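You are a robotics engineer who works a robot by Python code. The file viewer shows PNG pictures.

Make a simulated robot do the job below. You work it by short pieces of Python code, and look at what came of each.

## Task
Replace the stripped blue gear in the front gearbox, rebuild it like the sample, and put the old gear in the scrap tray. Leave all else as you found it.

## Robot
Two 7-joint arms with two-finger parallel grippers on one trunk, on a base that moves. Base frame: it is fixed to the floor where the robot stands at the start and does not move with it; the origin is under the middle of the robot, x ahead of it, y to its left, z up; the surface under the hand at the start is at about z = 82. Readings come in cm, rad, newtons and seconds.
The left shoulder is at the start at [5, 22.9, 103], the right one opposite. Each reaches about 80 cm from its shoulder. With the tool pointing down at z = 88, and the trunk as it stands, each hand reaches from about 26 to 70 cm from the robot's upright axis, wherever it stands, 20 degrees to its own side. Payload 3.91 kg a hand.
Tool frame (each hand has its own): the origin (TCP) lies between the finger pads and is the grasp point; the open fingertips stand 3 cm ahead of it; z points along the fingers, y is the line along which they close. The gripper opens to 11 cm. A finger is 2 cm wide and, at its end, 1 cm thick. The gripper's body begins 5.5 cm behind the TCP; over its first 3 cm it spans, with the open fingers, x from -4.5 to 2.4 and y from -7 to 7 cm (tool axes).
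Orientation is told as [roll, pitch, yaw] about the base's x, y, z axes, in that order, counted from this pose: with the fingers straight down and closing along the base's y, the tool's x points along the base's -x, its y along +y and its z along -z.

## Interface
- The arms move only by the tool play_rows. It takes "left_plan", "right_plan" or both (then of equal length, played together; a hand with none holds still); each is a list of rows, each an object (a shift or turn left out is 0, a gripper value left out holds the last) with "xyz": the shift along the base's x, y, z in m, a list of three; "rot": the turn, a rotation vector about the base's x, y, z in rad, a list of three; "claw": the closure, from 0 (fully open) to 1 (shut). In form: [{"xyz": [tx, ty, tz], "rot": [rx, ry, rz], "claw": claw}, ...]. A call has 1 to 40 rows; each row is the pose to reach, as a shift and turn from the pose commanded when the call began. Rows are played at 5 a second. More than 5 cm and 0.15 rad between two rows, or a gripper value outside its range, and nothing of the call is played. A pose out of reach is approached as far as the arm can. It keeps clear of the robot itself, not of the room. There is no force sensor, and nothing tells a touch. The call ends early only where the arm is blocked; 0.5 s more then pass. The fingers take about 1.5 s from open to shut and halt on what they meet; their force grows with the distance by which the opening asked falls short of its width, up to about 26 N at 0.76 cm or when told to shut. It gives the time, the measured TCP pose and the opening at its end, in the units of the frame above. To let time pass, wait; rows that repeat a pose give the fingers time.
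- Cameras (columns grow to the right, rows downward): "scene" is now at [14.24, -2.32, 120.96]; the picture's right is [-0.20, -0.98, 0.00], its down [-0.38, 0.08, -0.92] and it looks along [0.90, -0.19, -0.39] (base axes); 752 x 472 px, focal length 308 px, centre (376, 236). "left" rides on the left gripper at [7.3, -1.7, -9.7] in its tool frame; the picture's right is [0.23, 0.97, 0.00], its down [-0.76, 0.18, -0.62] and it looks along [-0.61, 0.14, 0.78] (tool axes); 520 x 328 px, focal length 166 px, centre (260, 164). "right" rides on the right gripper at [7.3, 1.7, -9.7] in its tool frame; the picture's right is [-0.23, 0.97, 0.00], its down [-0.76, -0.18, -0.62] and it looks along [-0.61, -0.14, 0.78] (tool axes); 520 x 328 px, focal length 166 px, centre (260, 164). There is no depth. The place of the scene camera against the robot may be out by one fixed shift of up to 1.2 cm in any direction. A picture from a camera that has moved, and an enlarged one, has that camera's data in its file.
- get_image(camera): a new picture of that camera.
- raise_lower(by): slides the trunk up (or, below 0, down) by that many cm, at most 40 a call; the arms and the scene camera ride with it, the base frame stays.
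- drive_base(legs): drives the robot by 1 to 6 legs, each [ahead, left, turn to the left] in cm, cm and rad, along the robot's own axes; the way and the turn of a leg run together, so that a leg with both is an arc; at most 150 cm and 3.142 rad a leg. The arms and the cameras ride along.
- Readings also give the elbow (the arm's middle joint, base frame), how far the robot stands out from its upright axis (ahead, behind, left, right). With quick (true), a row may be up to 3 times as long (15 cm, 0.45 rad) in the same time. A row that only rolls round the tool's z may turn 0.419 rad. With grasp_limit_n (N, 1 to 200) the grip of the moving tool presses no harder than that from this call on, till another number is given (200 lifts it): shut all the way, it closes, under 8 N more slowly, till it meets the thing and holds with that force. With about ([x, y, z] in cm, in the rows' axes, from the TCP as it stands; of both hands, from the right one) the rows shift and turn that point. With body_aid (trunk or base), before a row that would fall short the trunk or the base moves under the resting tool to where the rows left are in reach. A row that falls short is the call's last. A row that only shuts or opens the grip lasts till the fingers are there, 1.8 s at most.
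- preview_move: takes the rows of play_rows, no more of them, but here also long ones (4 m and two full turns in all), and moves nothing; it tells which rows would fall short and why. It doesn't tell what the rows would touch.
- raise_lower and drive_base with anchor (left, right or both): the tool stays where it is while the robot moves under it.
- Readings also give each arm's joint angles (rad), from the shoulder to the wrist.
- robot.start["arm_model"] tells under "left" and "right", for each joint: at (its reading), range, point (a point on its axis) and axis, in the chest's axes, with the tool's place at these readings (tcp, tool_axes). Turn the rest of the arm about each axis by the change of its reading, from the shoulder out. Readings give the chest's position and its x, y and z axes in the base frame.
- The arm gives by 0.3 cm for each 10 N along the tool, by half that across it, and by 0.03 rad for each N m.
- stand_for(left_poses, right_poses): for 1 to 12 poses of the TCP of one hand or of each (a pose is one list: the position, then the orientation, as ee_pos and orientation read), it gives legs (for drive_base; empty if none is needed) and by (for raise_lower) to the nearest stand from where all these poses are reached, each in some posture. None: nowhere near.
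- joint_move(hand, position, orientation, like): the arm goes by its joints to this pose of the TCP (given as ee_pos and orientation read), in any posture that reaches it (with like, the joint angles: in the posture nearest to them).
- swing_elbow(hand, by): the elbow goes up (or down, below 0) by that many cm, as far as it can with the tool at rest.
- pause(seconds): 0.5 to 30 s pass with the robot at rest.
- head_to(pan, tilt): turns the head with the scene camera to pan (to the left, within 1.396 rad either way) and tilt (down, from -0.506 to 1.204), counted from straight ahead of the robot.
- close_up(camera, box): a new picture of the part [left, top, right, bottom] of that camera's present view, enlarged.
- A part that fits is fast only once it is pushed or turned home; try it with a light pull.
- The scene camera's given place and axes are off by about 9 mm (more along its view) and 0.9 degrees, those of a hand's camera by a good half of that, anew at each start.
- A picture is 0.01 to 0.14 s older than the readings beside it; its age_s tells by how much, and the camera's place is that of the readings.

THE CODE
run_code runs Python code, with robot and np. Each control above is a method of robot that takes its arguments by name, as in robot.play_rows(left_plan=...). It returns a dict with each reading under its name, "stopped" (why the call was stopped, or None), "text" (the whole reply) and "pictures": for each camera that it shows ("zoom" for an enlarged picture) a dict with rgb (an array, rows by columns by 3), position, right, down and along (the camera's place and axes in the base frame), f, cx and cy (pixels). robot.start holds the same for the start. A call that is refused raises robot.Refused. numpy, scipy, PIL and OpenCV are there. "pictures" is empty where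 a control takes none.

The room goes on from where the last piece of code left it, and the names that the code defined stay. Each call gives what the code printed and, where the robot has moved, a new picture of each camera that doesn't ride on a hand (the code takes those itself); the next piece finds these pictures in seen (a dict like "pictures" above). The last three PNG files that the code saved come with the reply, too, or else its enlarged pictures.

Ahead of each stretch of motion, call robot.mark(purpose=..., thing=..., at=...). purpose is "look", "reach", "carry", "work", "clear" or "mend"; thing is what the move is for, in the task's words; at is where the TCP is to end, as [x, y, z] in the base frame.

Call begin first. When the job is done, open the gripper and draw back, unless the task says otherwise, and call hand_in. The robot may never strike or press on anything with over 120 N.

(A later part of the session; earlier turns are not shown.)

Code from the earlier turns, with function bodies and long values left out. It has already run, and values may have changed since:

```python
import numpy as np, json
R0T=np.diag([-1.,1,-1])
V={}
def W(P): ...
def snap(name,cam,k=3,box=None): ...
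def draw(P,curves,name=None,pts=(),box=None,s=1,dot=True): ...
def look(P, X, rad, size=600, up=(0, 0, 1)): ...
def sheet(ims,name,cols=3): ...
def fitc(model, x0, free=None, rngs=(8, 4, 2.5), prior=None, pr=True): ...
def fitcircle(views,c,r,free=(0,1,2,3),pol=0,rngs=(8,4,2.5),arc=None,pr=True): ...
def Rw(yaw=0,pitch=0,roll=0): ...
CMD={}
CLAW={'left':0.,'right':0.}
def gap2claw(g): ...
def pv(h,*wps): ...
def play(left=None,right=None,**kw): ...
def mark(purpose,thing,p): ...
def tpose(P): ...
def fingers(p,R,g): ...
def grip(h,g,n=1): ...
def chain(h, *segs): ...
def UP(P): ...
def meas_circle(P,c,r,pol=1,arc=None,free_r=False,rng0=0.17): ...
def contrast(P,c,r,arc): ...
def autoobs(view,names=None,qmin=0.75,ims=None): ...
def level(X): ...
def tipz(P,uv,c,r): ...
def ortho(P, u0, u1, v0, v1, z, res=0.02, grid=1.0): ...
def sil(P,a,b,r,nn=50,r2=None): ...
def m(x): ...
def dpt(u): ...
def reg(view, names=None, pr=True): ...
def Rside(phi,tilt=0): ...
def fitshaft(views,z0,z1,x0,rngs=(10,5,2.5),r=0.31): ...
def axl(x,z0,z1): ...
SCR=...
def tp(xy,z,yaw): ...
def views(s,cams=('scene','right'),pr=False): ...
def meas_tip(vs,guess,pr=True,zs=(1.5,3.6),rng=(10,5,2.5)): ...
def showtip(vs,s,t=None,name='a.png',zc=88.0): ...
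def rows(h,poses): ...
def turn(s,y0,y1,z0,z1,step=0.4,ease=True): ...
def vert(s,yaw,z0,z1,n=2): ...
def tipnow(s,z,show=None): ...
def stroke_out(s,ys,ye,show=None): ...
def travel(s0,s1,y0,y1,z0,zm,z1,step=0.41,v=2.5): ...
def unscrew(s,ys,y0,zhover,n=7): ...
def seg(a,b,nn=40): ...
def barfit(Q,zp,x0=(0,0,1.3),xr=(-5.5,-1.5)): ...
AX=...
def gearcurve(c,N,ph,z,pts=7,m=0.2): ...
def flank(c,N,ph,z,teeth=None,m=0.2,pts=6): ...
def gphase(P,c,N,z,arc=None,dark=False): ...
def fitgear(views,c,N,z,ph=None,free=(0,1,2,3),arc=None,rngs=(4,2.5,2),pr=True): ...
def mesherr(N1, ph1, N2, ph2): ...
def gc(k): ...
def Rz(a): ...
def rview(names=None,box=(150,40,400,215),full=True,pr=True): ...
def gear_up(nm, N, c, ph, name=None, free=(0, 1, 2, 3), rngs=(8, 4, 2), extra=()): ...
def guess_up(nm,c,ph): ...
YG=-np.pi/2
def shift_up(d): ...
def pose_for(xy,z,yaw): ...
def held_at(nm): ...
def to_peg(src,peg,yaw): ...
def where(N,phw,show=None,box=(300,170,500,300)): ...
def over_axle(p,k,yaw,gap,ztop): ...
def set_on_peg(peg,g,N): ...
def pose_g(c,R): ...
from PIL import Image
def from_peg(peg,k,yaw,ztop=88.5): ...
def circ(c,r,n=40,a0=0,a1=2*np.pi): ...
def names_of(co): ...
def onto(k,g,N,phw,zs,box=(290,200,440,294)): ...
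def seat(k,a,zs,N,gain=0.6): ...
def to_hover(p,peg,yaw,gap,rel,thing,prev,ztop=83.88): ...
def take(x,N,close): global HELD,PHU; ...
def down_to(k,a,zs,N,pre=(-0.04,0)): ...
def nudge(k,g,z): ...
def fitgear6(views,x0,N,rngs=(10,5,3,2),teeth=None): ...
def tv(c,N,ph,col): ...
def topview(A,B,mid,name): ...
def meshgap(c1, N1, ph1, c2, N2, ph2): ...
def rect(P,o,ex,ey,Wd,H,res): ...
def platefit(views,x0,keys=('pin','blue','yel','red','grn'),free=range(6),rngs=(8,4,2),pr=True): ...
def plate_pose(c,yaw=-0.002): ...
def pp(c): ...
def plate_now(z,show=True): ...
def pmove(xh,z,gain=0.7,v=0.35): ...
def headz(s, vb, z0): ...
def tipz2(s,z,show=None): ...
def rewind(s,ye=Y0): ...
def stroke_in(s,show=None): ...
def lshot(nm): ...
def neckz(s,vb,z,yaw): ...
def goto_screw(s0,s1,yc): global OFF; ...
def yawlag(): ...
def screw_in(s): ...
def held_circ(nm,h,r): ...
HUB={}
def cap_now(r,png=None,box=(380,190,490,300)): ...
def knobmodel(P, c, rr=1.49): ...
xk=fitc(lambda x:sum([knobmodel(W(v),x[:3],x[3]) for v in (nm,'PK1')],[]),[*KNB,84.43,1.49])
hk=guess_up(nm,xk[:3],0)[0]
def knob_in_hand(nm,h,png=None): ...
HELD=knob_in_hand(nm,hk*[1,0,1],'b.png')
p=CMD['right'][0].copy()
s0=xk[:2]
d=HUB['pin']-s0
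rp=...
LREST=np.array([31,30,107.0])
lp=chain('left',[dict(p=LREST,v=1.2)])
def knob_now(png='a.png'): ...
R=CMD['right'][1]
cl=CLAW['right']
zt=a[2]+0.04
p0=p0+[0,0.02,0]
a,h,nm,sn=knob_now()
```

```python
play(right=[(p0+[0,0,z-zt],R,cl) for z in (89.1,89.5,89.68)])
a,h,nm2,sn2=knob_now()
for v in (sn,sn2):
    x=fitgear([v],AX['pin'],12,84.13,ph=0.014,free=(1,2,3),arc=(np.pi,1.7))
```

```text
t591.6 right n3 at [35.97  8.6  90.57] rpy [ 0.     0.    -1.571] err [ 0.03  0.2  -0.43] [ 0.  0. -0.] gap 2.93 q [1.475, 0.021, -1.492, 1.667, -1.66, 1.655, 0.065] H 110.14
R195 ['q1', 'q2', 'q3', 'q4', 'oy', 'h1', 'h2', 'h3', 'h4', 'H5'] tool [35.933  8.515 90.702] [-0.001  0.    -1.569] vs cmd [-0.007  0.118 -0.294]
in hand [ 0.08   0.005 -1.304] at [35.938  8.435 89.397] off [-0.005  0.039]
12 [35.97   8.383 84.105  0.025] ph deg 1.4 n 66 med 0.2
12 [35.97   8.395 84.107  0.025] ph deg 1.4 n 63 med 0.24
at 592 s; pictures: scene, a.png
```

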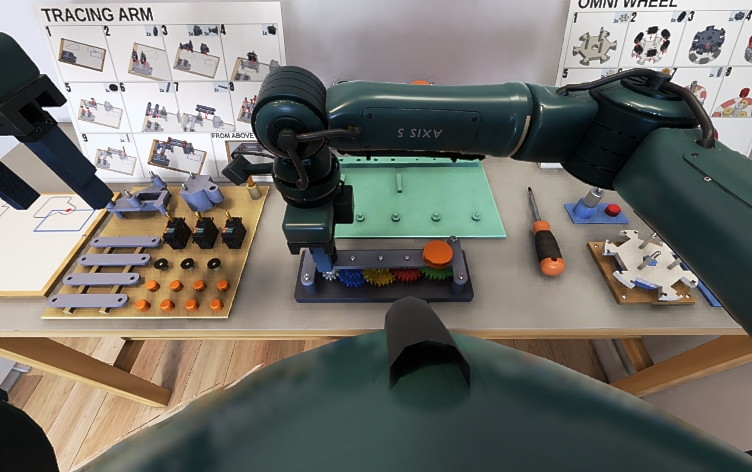

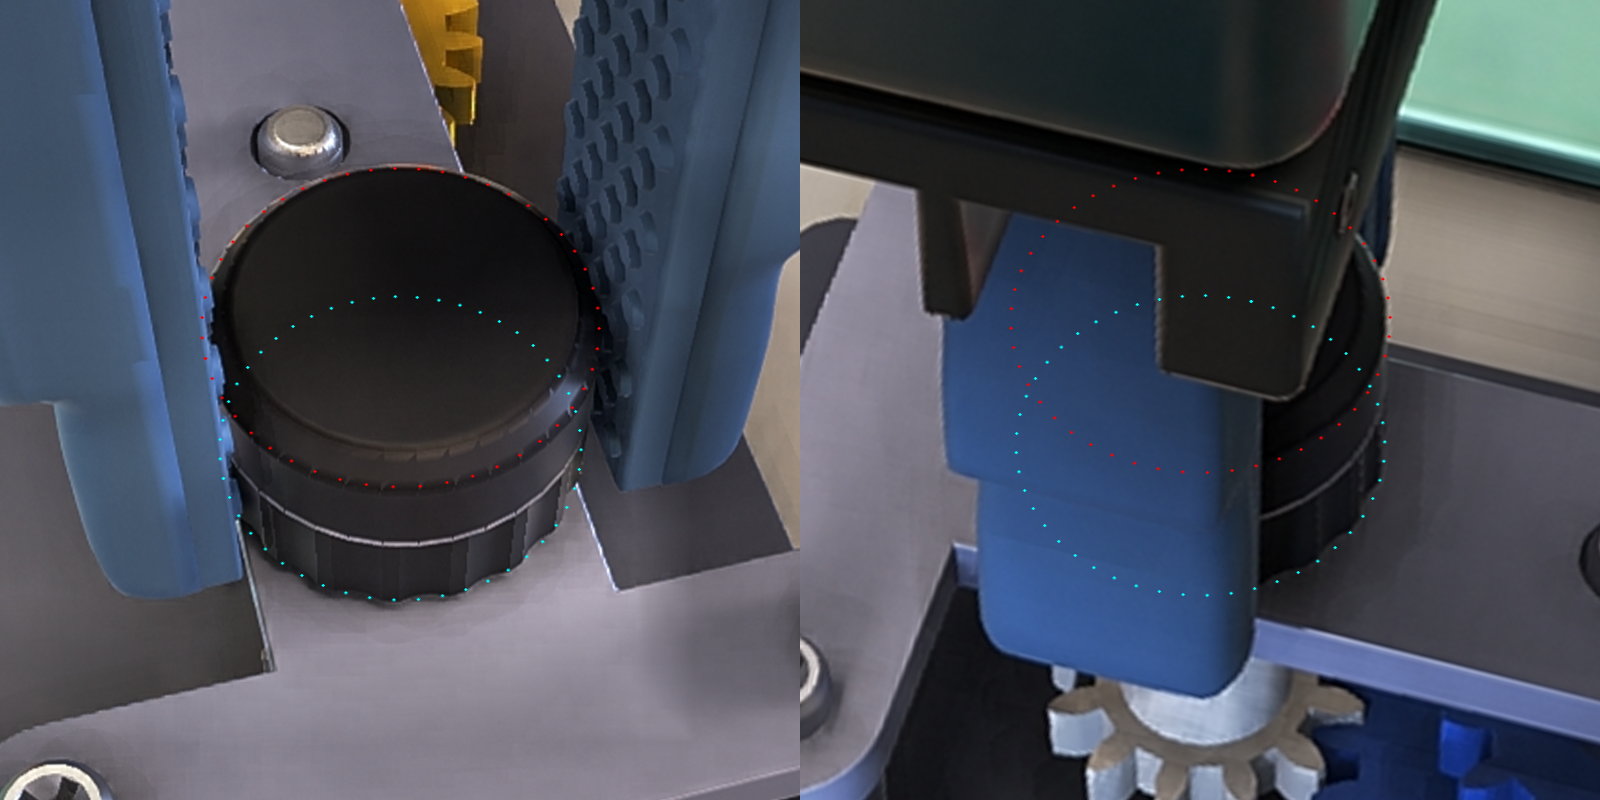

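```python
p=p0+[0,0,89.36-zt]
RREST=np.array([33,-24,105.0])
mark('clear','black knob',RREST)
play(right=[(p,R,cl),(p,R,gap2claw(4.2))])
pl=chain('right',[dict(p=p+[0,0,2.4],v=1.5),dict(p=p+[0,-1.5,6],v=2.6),dict(p=[34.5,-10,102],R=Rw(-1.0),gap=8,v=3.6),dict(p=RREST,R=Rw(-0.3),gap=11,v=3.4)])
r=robot.preview_move(right_plan=rows('right',pl));print(r['text'])
play(right=pl,left=chain('left',[dict(gap=11,n=4)]))
snap('F1','scene',6,[290,205,480,310]);autoobs('F1');reg('F1')
snap('F2','scene',6,[305,70,525,160])
Image.fromarray(V['F1']['rgb']).resize((1710,945),Image.LANCZOS).save('a.png');Image.fromarray(V['F2']['rgb']).resize((1760,720),Image.LANCZOS).save('b.png')
snap('F3','right',3);Image.fromarray(V['F3']['rgb']).save('c.png')
```

```text
t592.5 right n2 at [36.    8.58 90.6 ] rpy [ 0.     0.002 -1.571] err [ 0.06  0.19 -0.08] [ 0.002 -0.    -0.   ] gap 4.18 q [1.473, 0.023, -1.492, 1.667, -1.66, 1.655, 0.063] H 110.17
every row is in reach
t596.1 left n16 at [ 31.04  30.03 106.98] rpy [ 0.002 -0.003 -0.003] err [ 0.04  0.03 -0.02] [ 0.002 -0.003 -0.003] gap 11.02 q [2.108, 1.299, -1.557, 2.201, -1.126, 1.904, -2.162] H 110.02
t596.1 right n16 at [ 32.91 -24.01 105.1 ] rpy [ 0.003  0.002 -0.298] err [-0.09 -0.01  0.1 ] [0.003 0.001 0.002] gap 10.92 q [1.773, 1.093, -1.267, 2.197, -1.194, 1.894, -1.662] H 110.02
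reg F1 7 [ 0.007 -0.003  0.004  0.    -0.     0.   ] 0.2
at 596 s; pictures: scene, a.png, b.png, c.png
```

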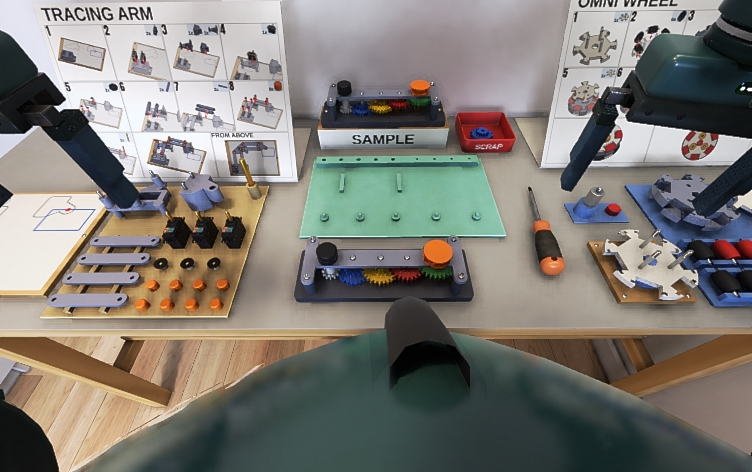

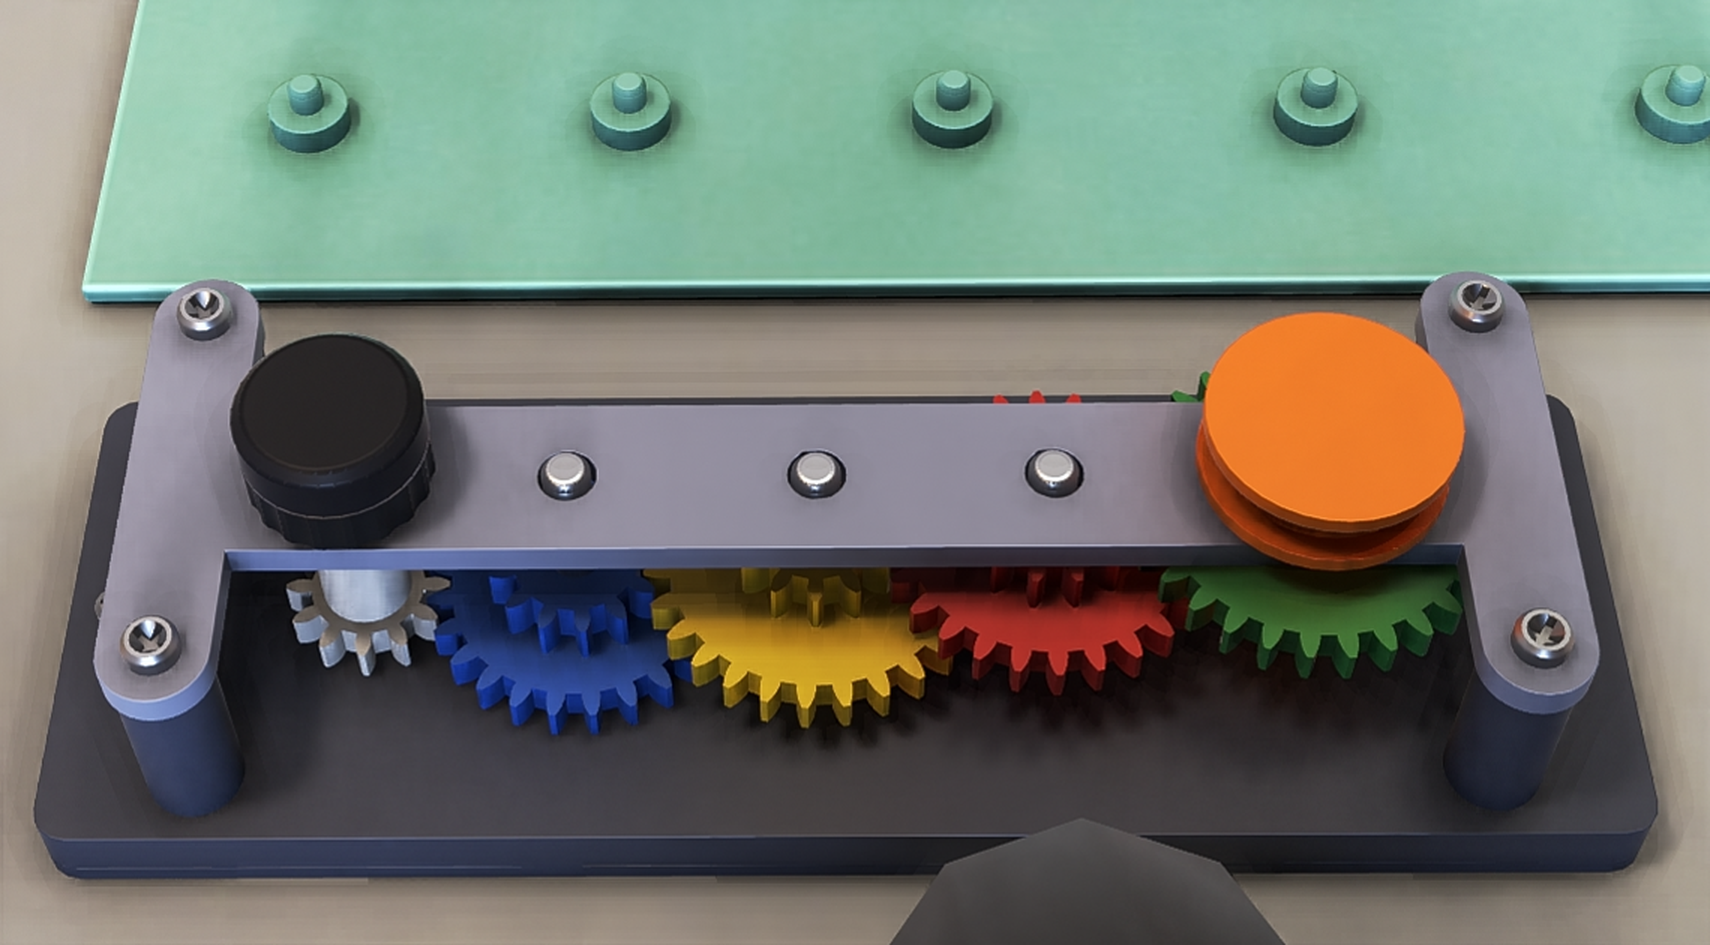

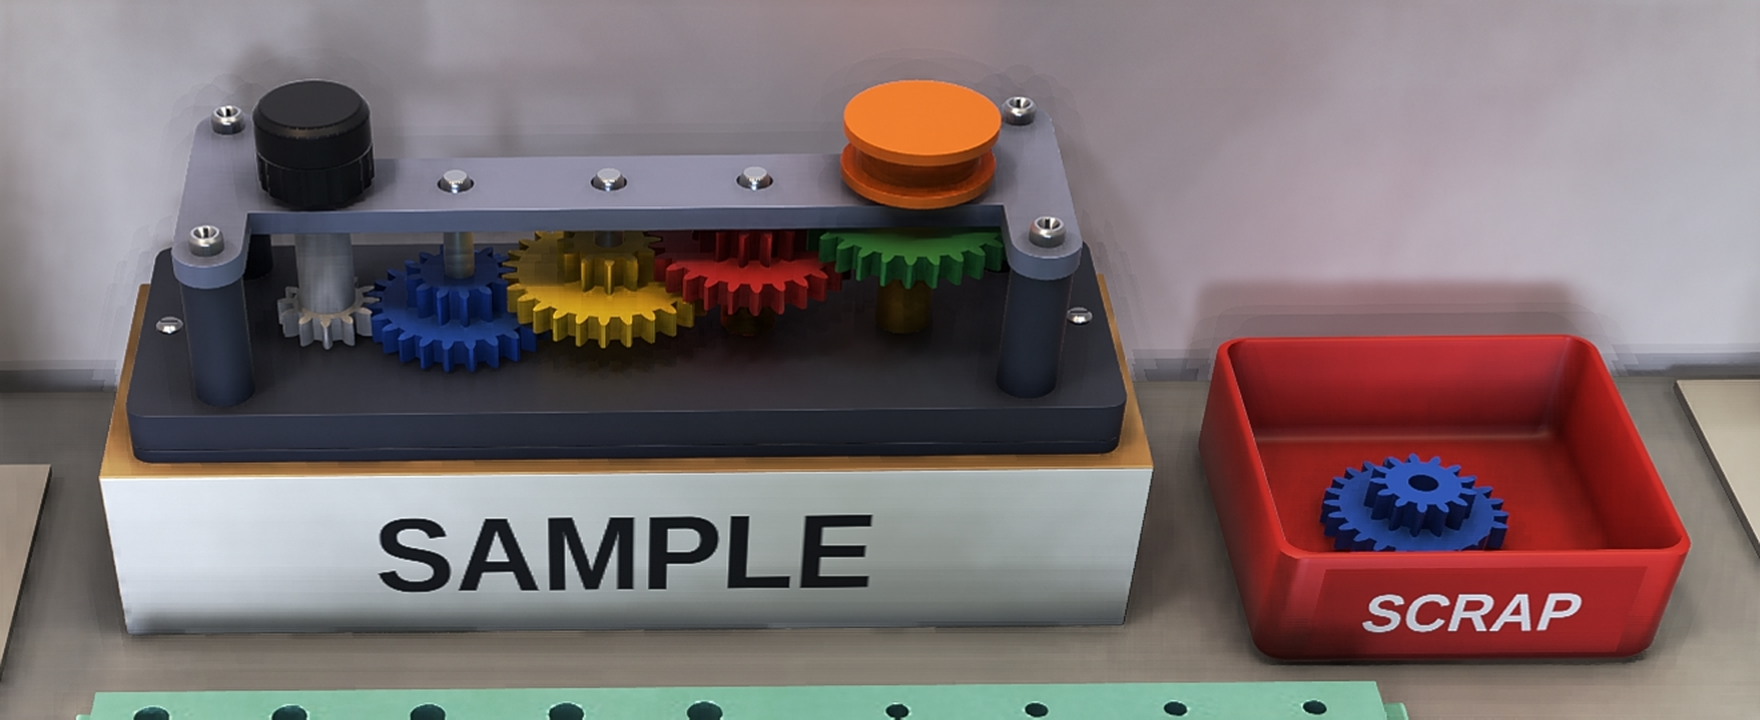

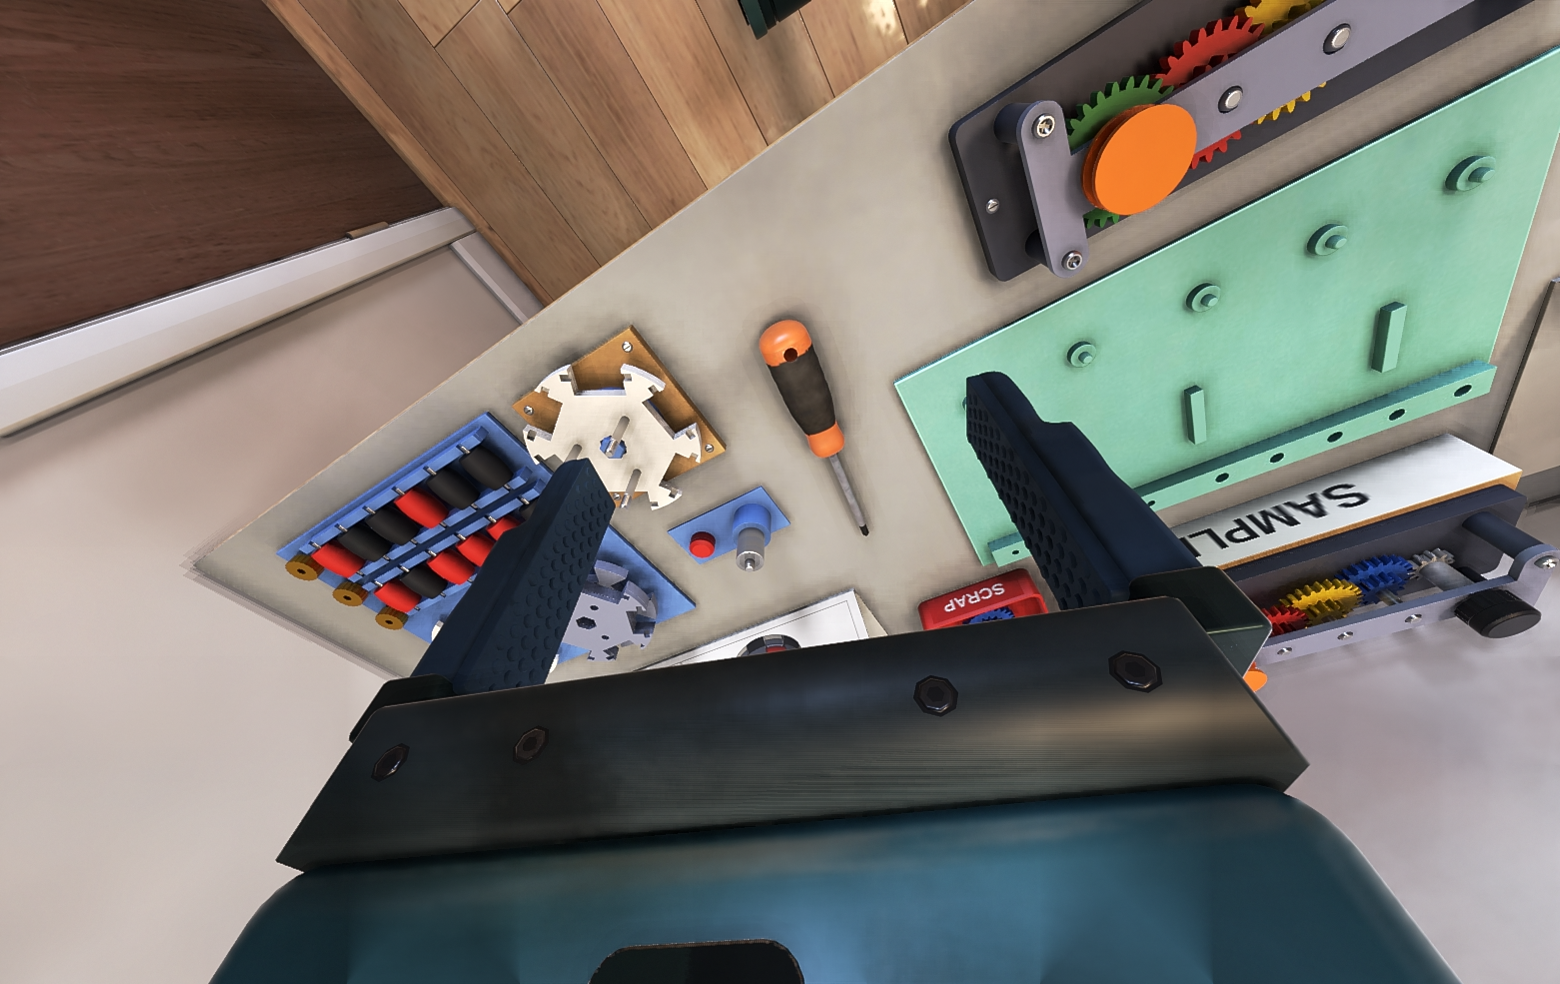

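```python
snap('F4','scene',2.4);reg('F4',pr=False)
A=ortho(W('S2'),26,82,-62,62,83.0,res=0.068,grid=0);B=ortho(W('F4'),26,82,-62,62,83.0,res=0.068,grid=0)
Image.fromarray(np.vstack([A,B])).save('a.png')
A=ortho(W('S2z'),30,43,-13.5,14,87.6,res=0.016,grid=0);B=ortho(W('F1'),30,43,-13.5,14,87.6,res=0.016,grid=0)
Image.fromarray(np.vstack([A,B])).save('b.png')
print(fitcircle(['F1'],[*AX['grn'],88.85],2.0,free=(0,1),pr=False),fitcircle(['S2z'],[*AX['grn'],88.85],2.0,free=(0,1),pr=False))
for v in ('F1','S2z'):
    print(v,fitc(lambda x:knobmodel(W(v),x,1.487),[*AX['pin'],89.36],free=(0,1),pr=False),[ (meas_circle(W(v),np.array([*SCR[s],87.66]),0.28,1,None,True,0.1)[0][:2]-SCR[s]).round(3) for s in SCR])
```

```text
[35.942 -7.26  88.85   2.   ] [35.936 -7.231 88.85   2.   ]
F1 [35.934  8.37  89.36 ] [array([ 0.012, -0.016]), array([ 0.023, -0.011]), array([0.012, 0.018]), array([0.021, 0.015])]
S2z [35.959  8.39  89.36 ] [array([-0.002, -0.012]), array([ 0.007, -0.005]), array([-0.002,  0.025]), array([0.009, 0.021])]
at 596 s; pictures: a.png, b.png
```

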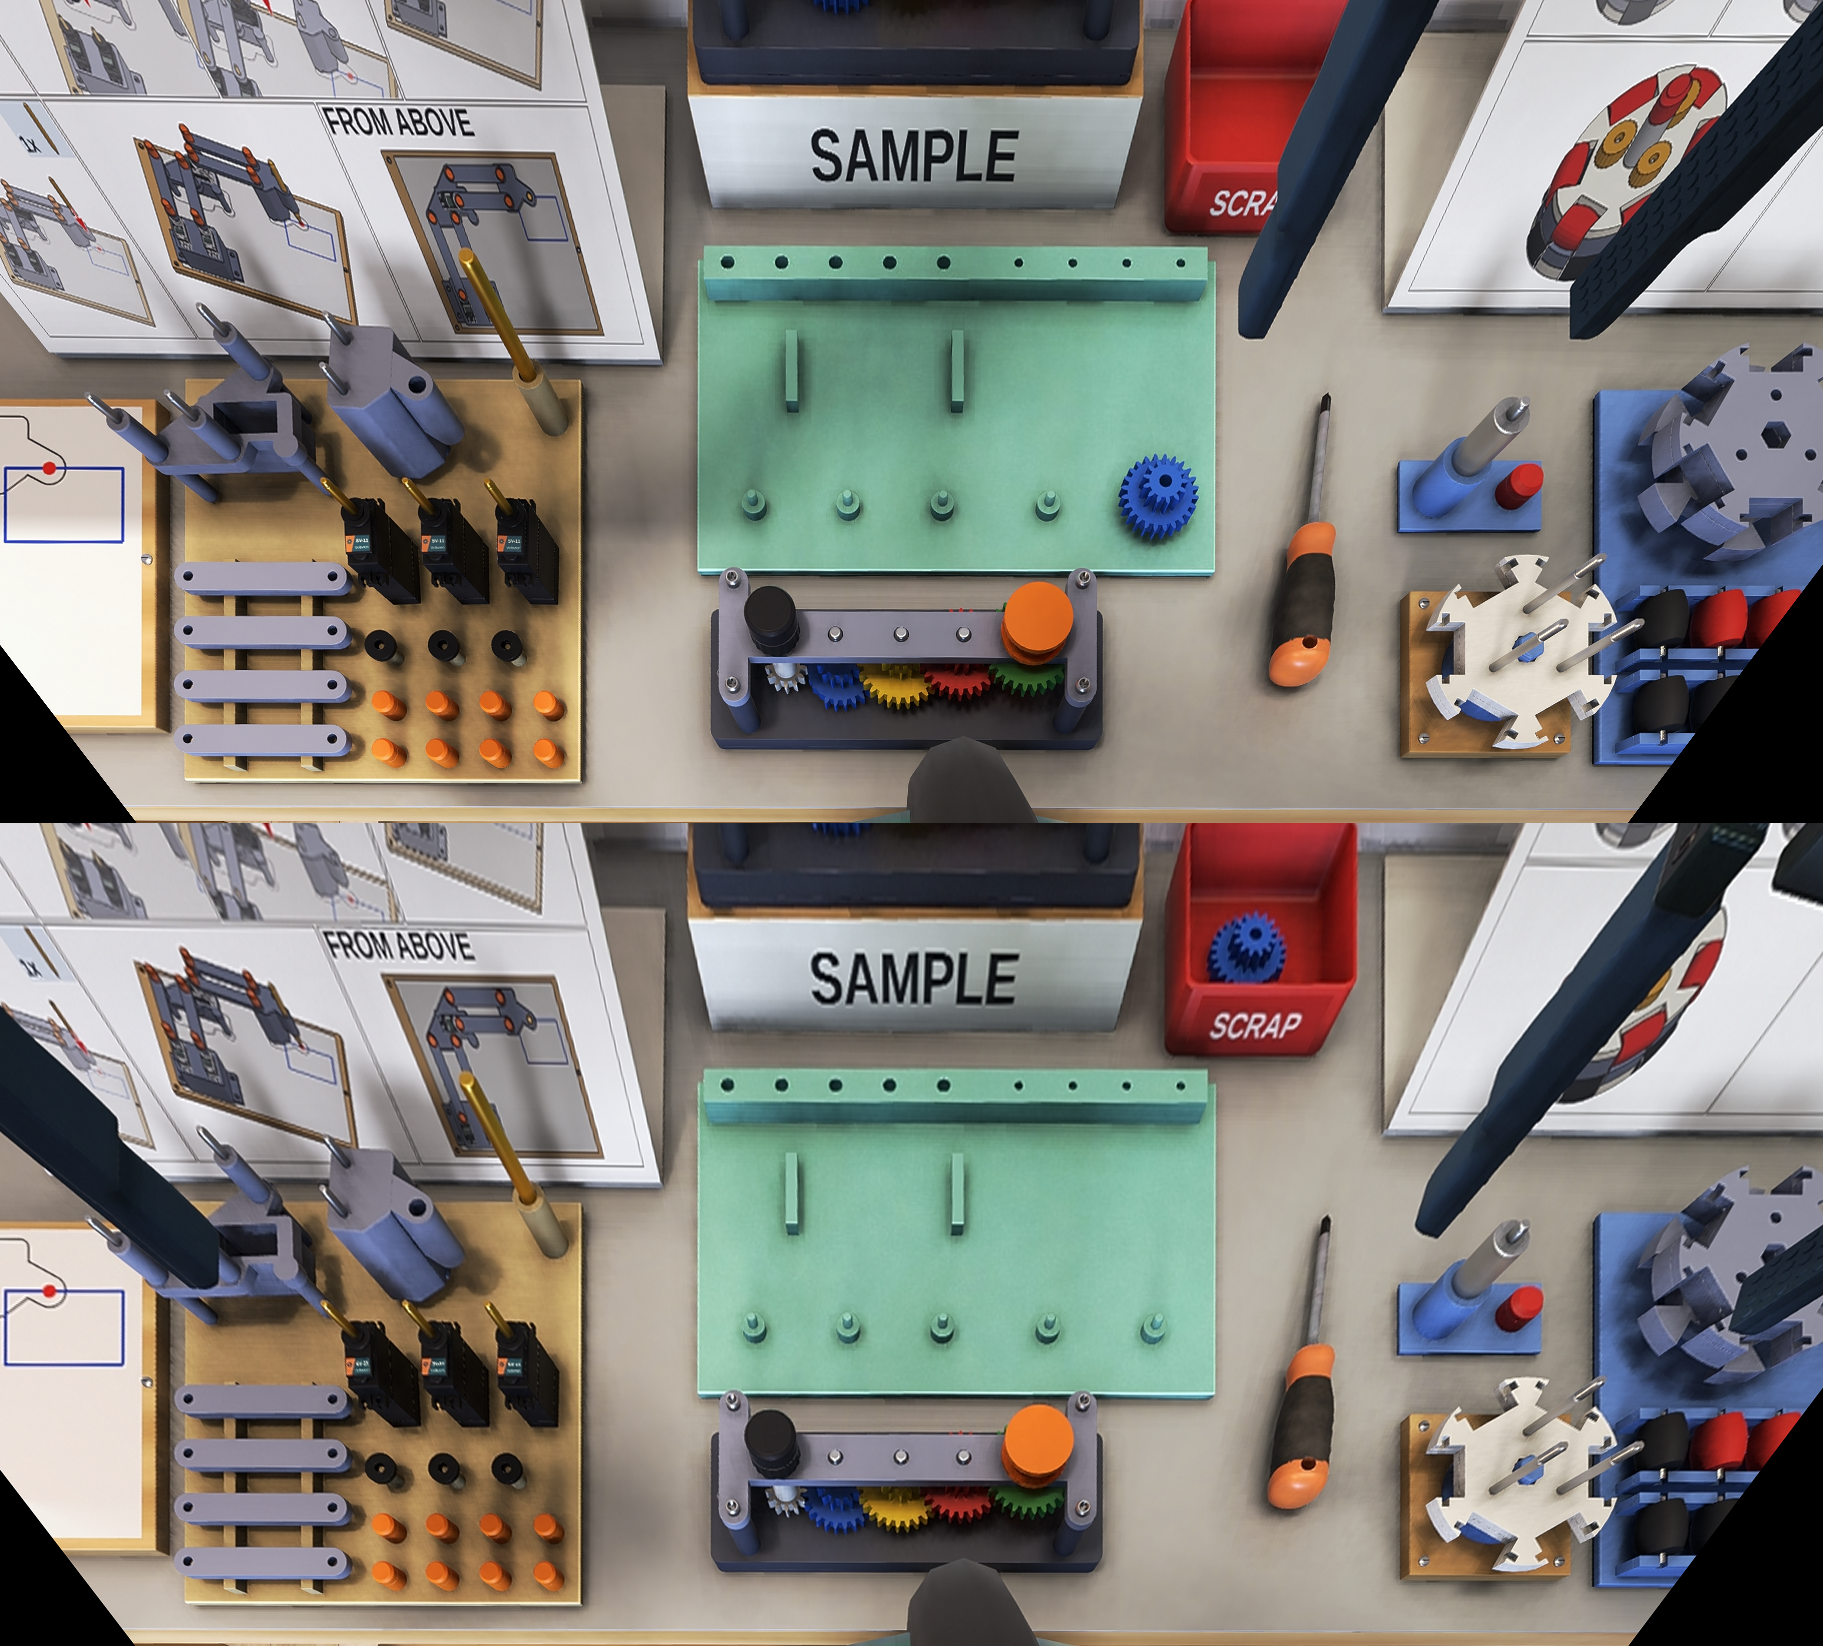

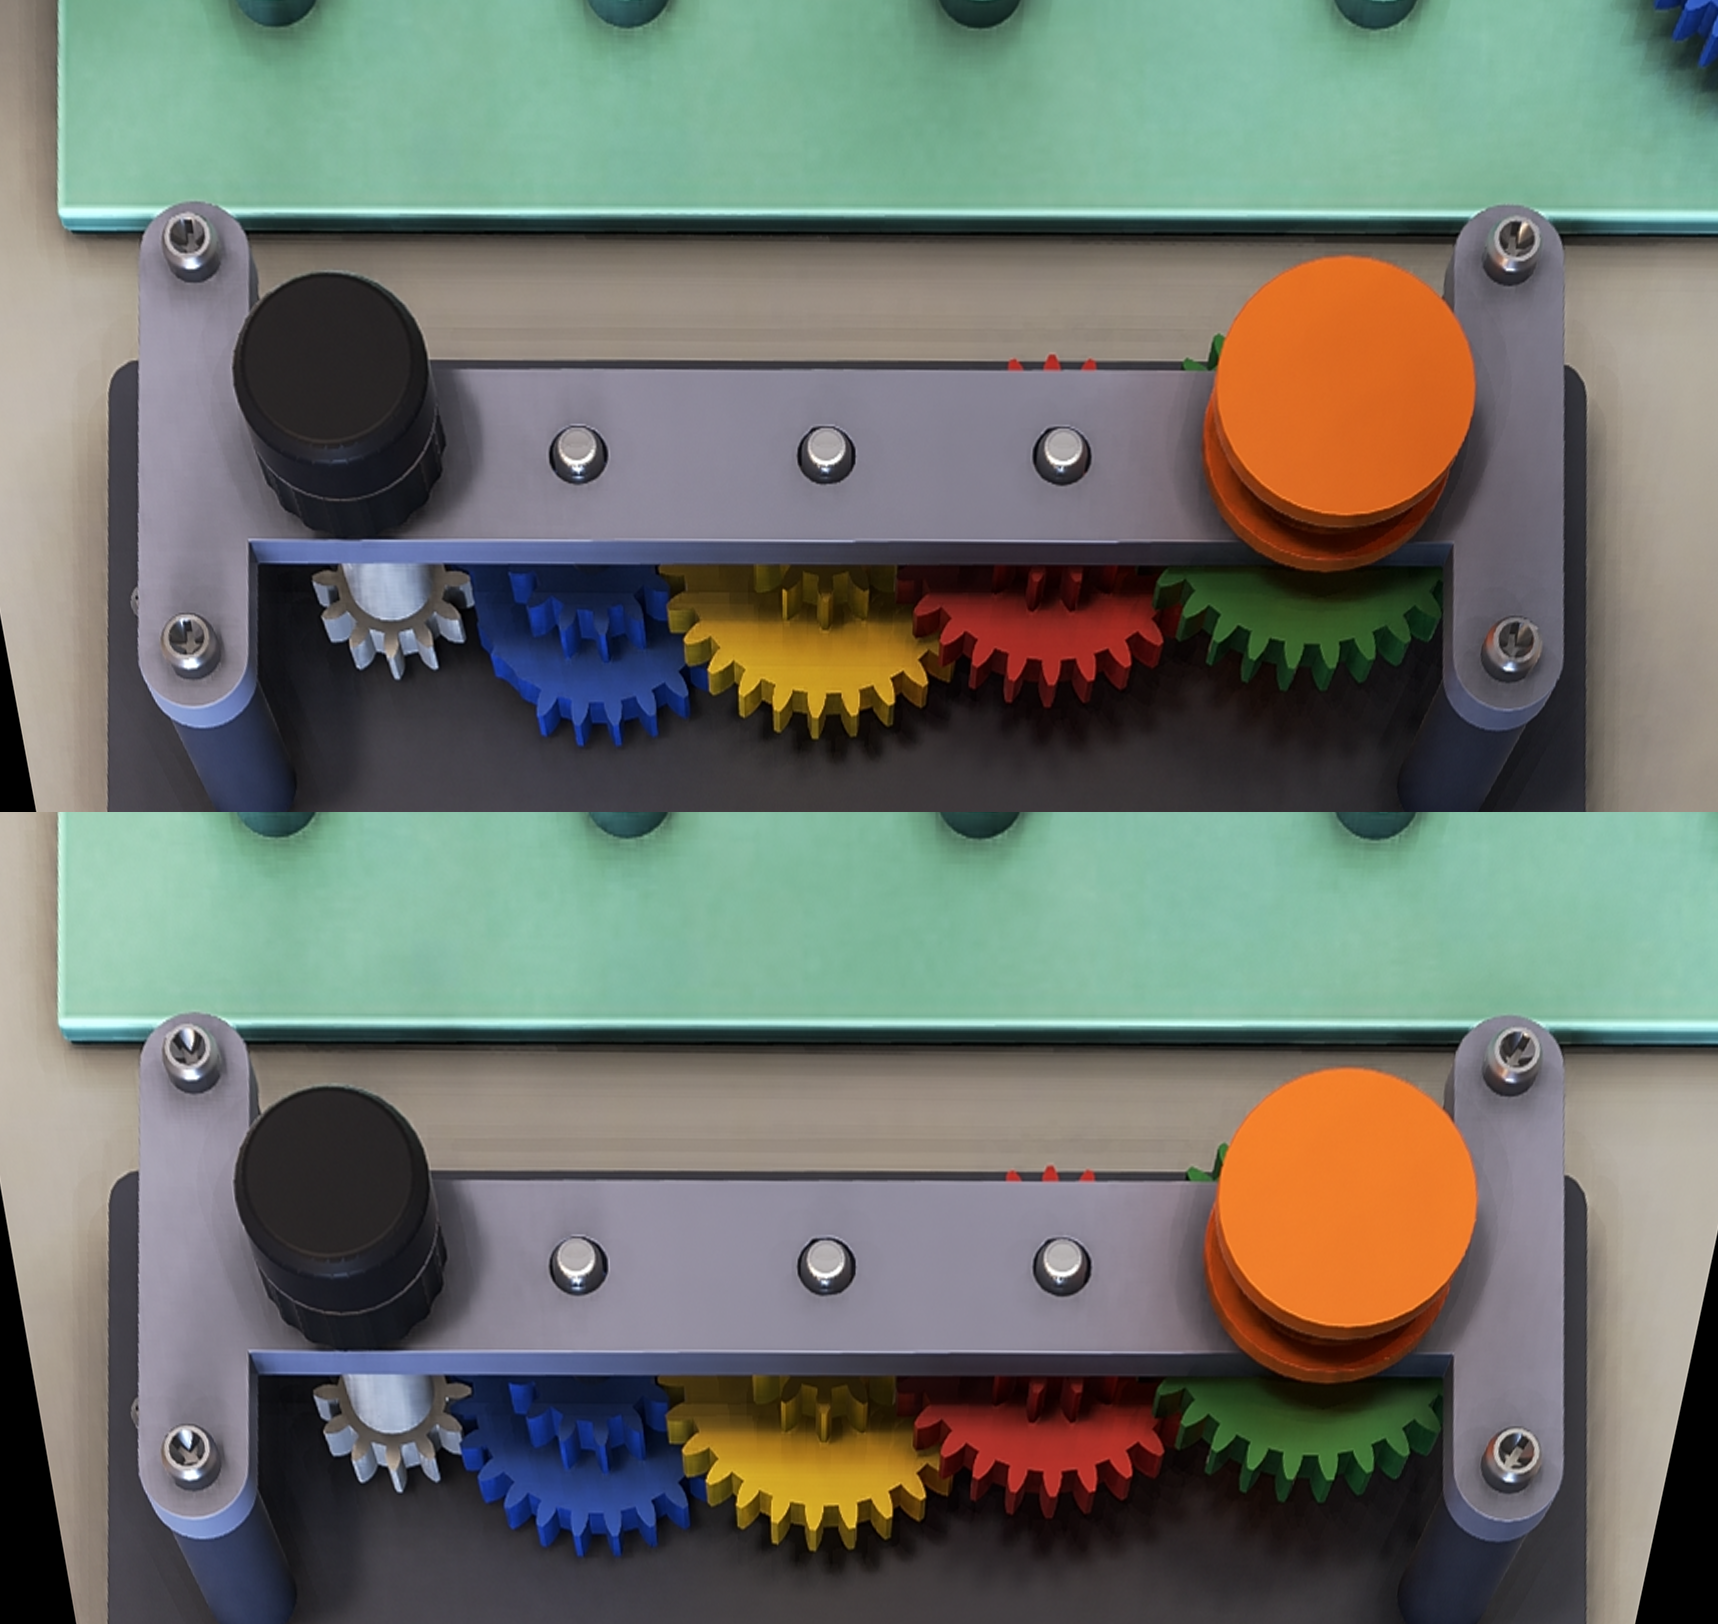

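Request:
hand_in()

```text
Handed in.
```

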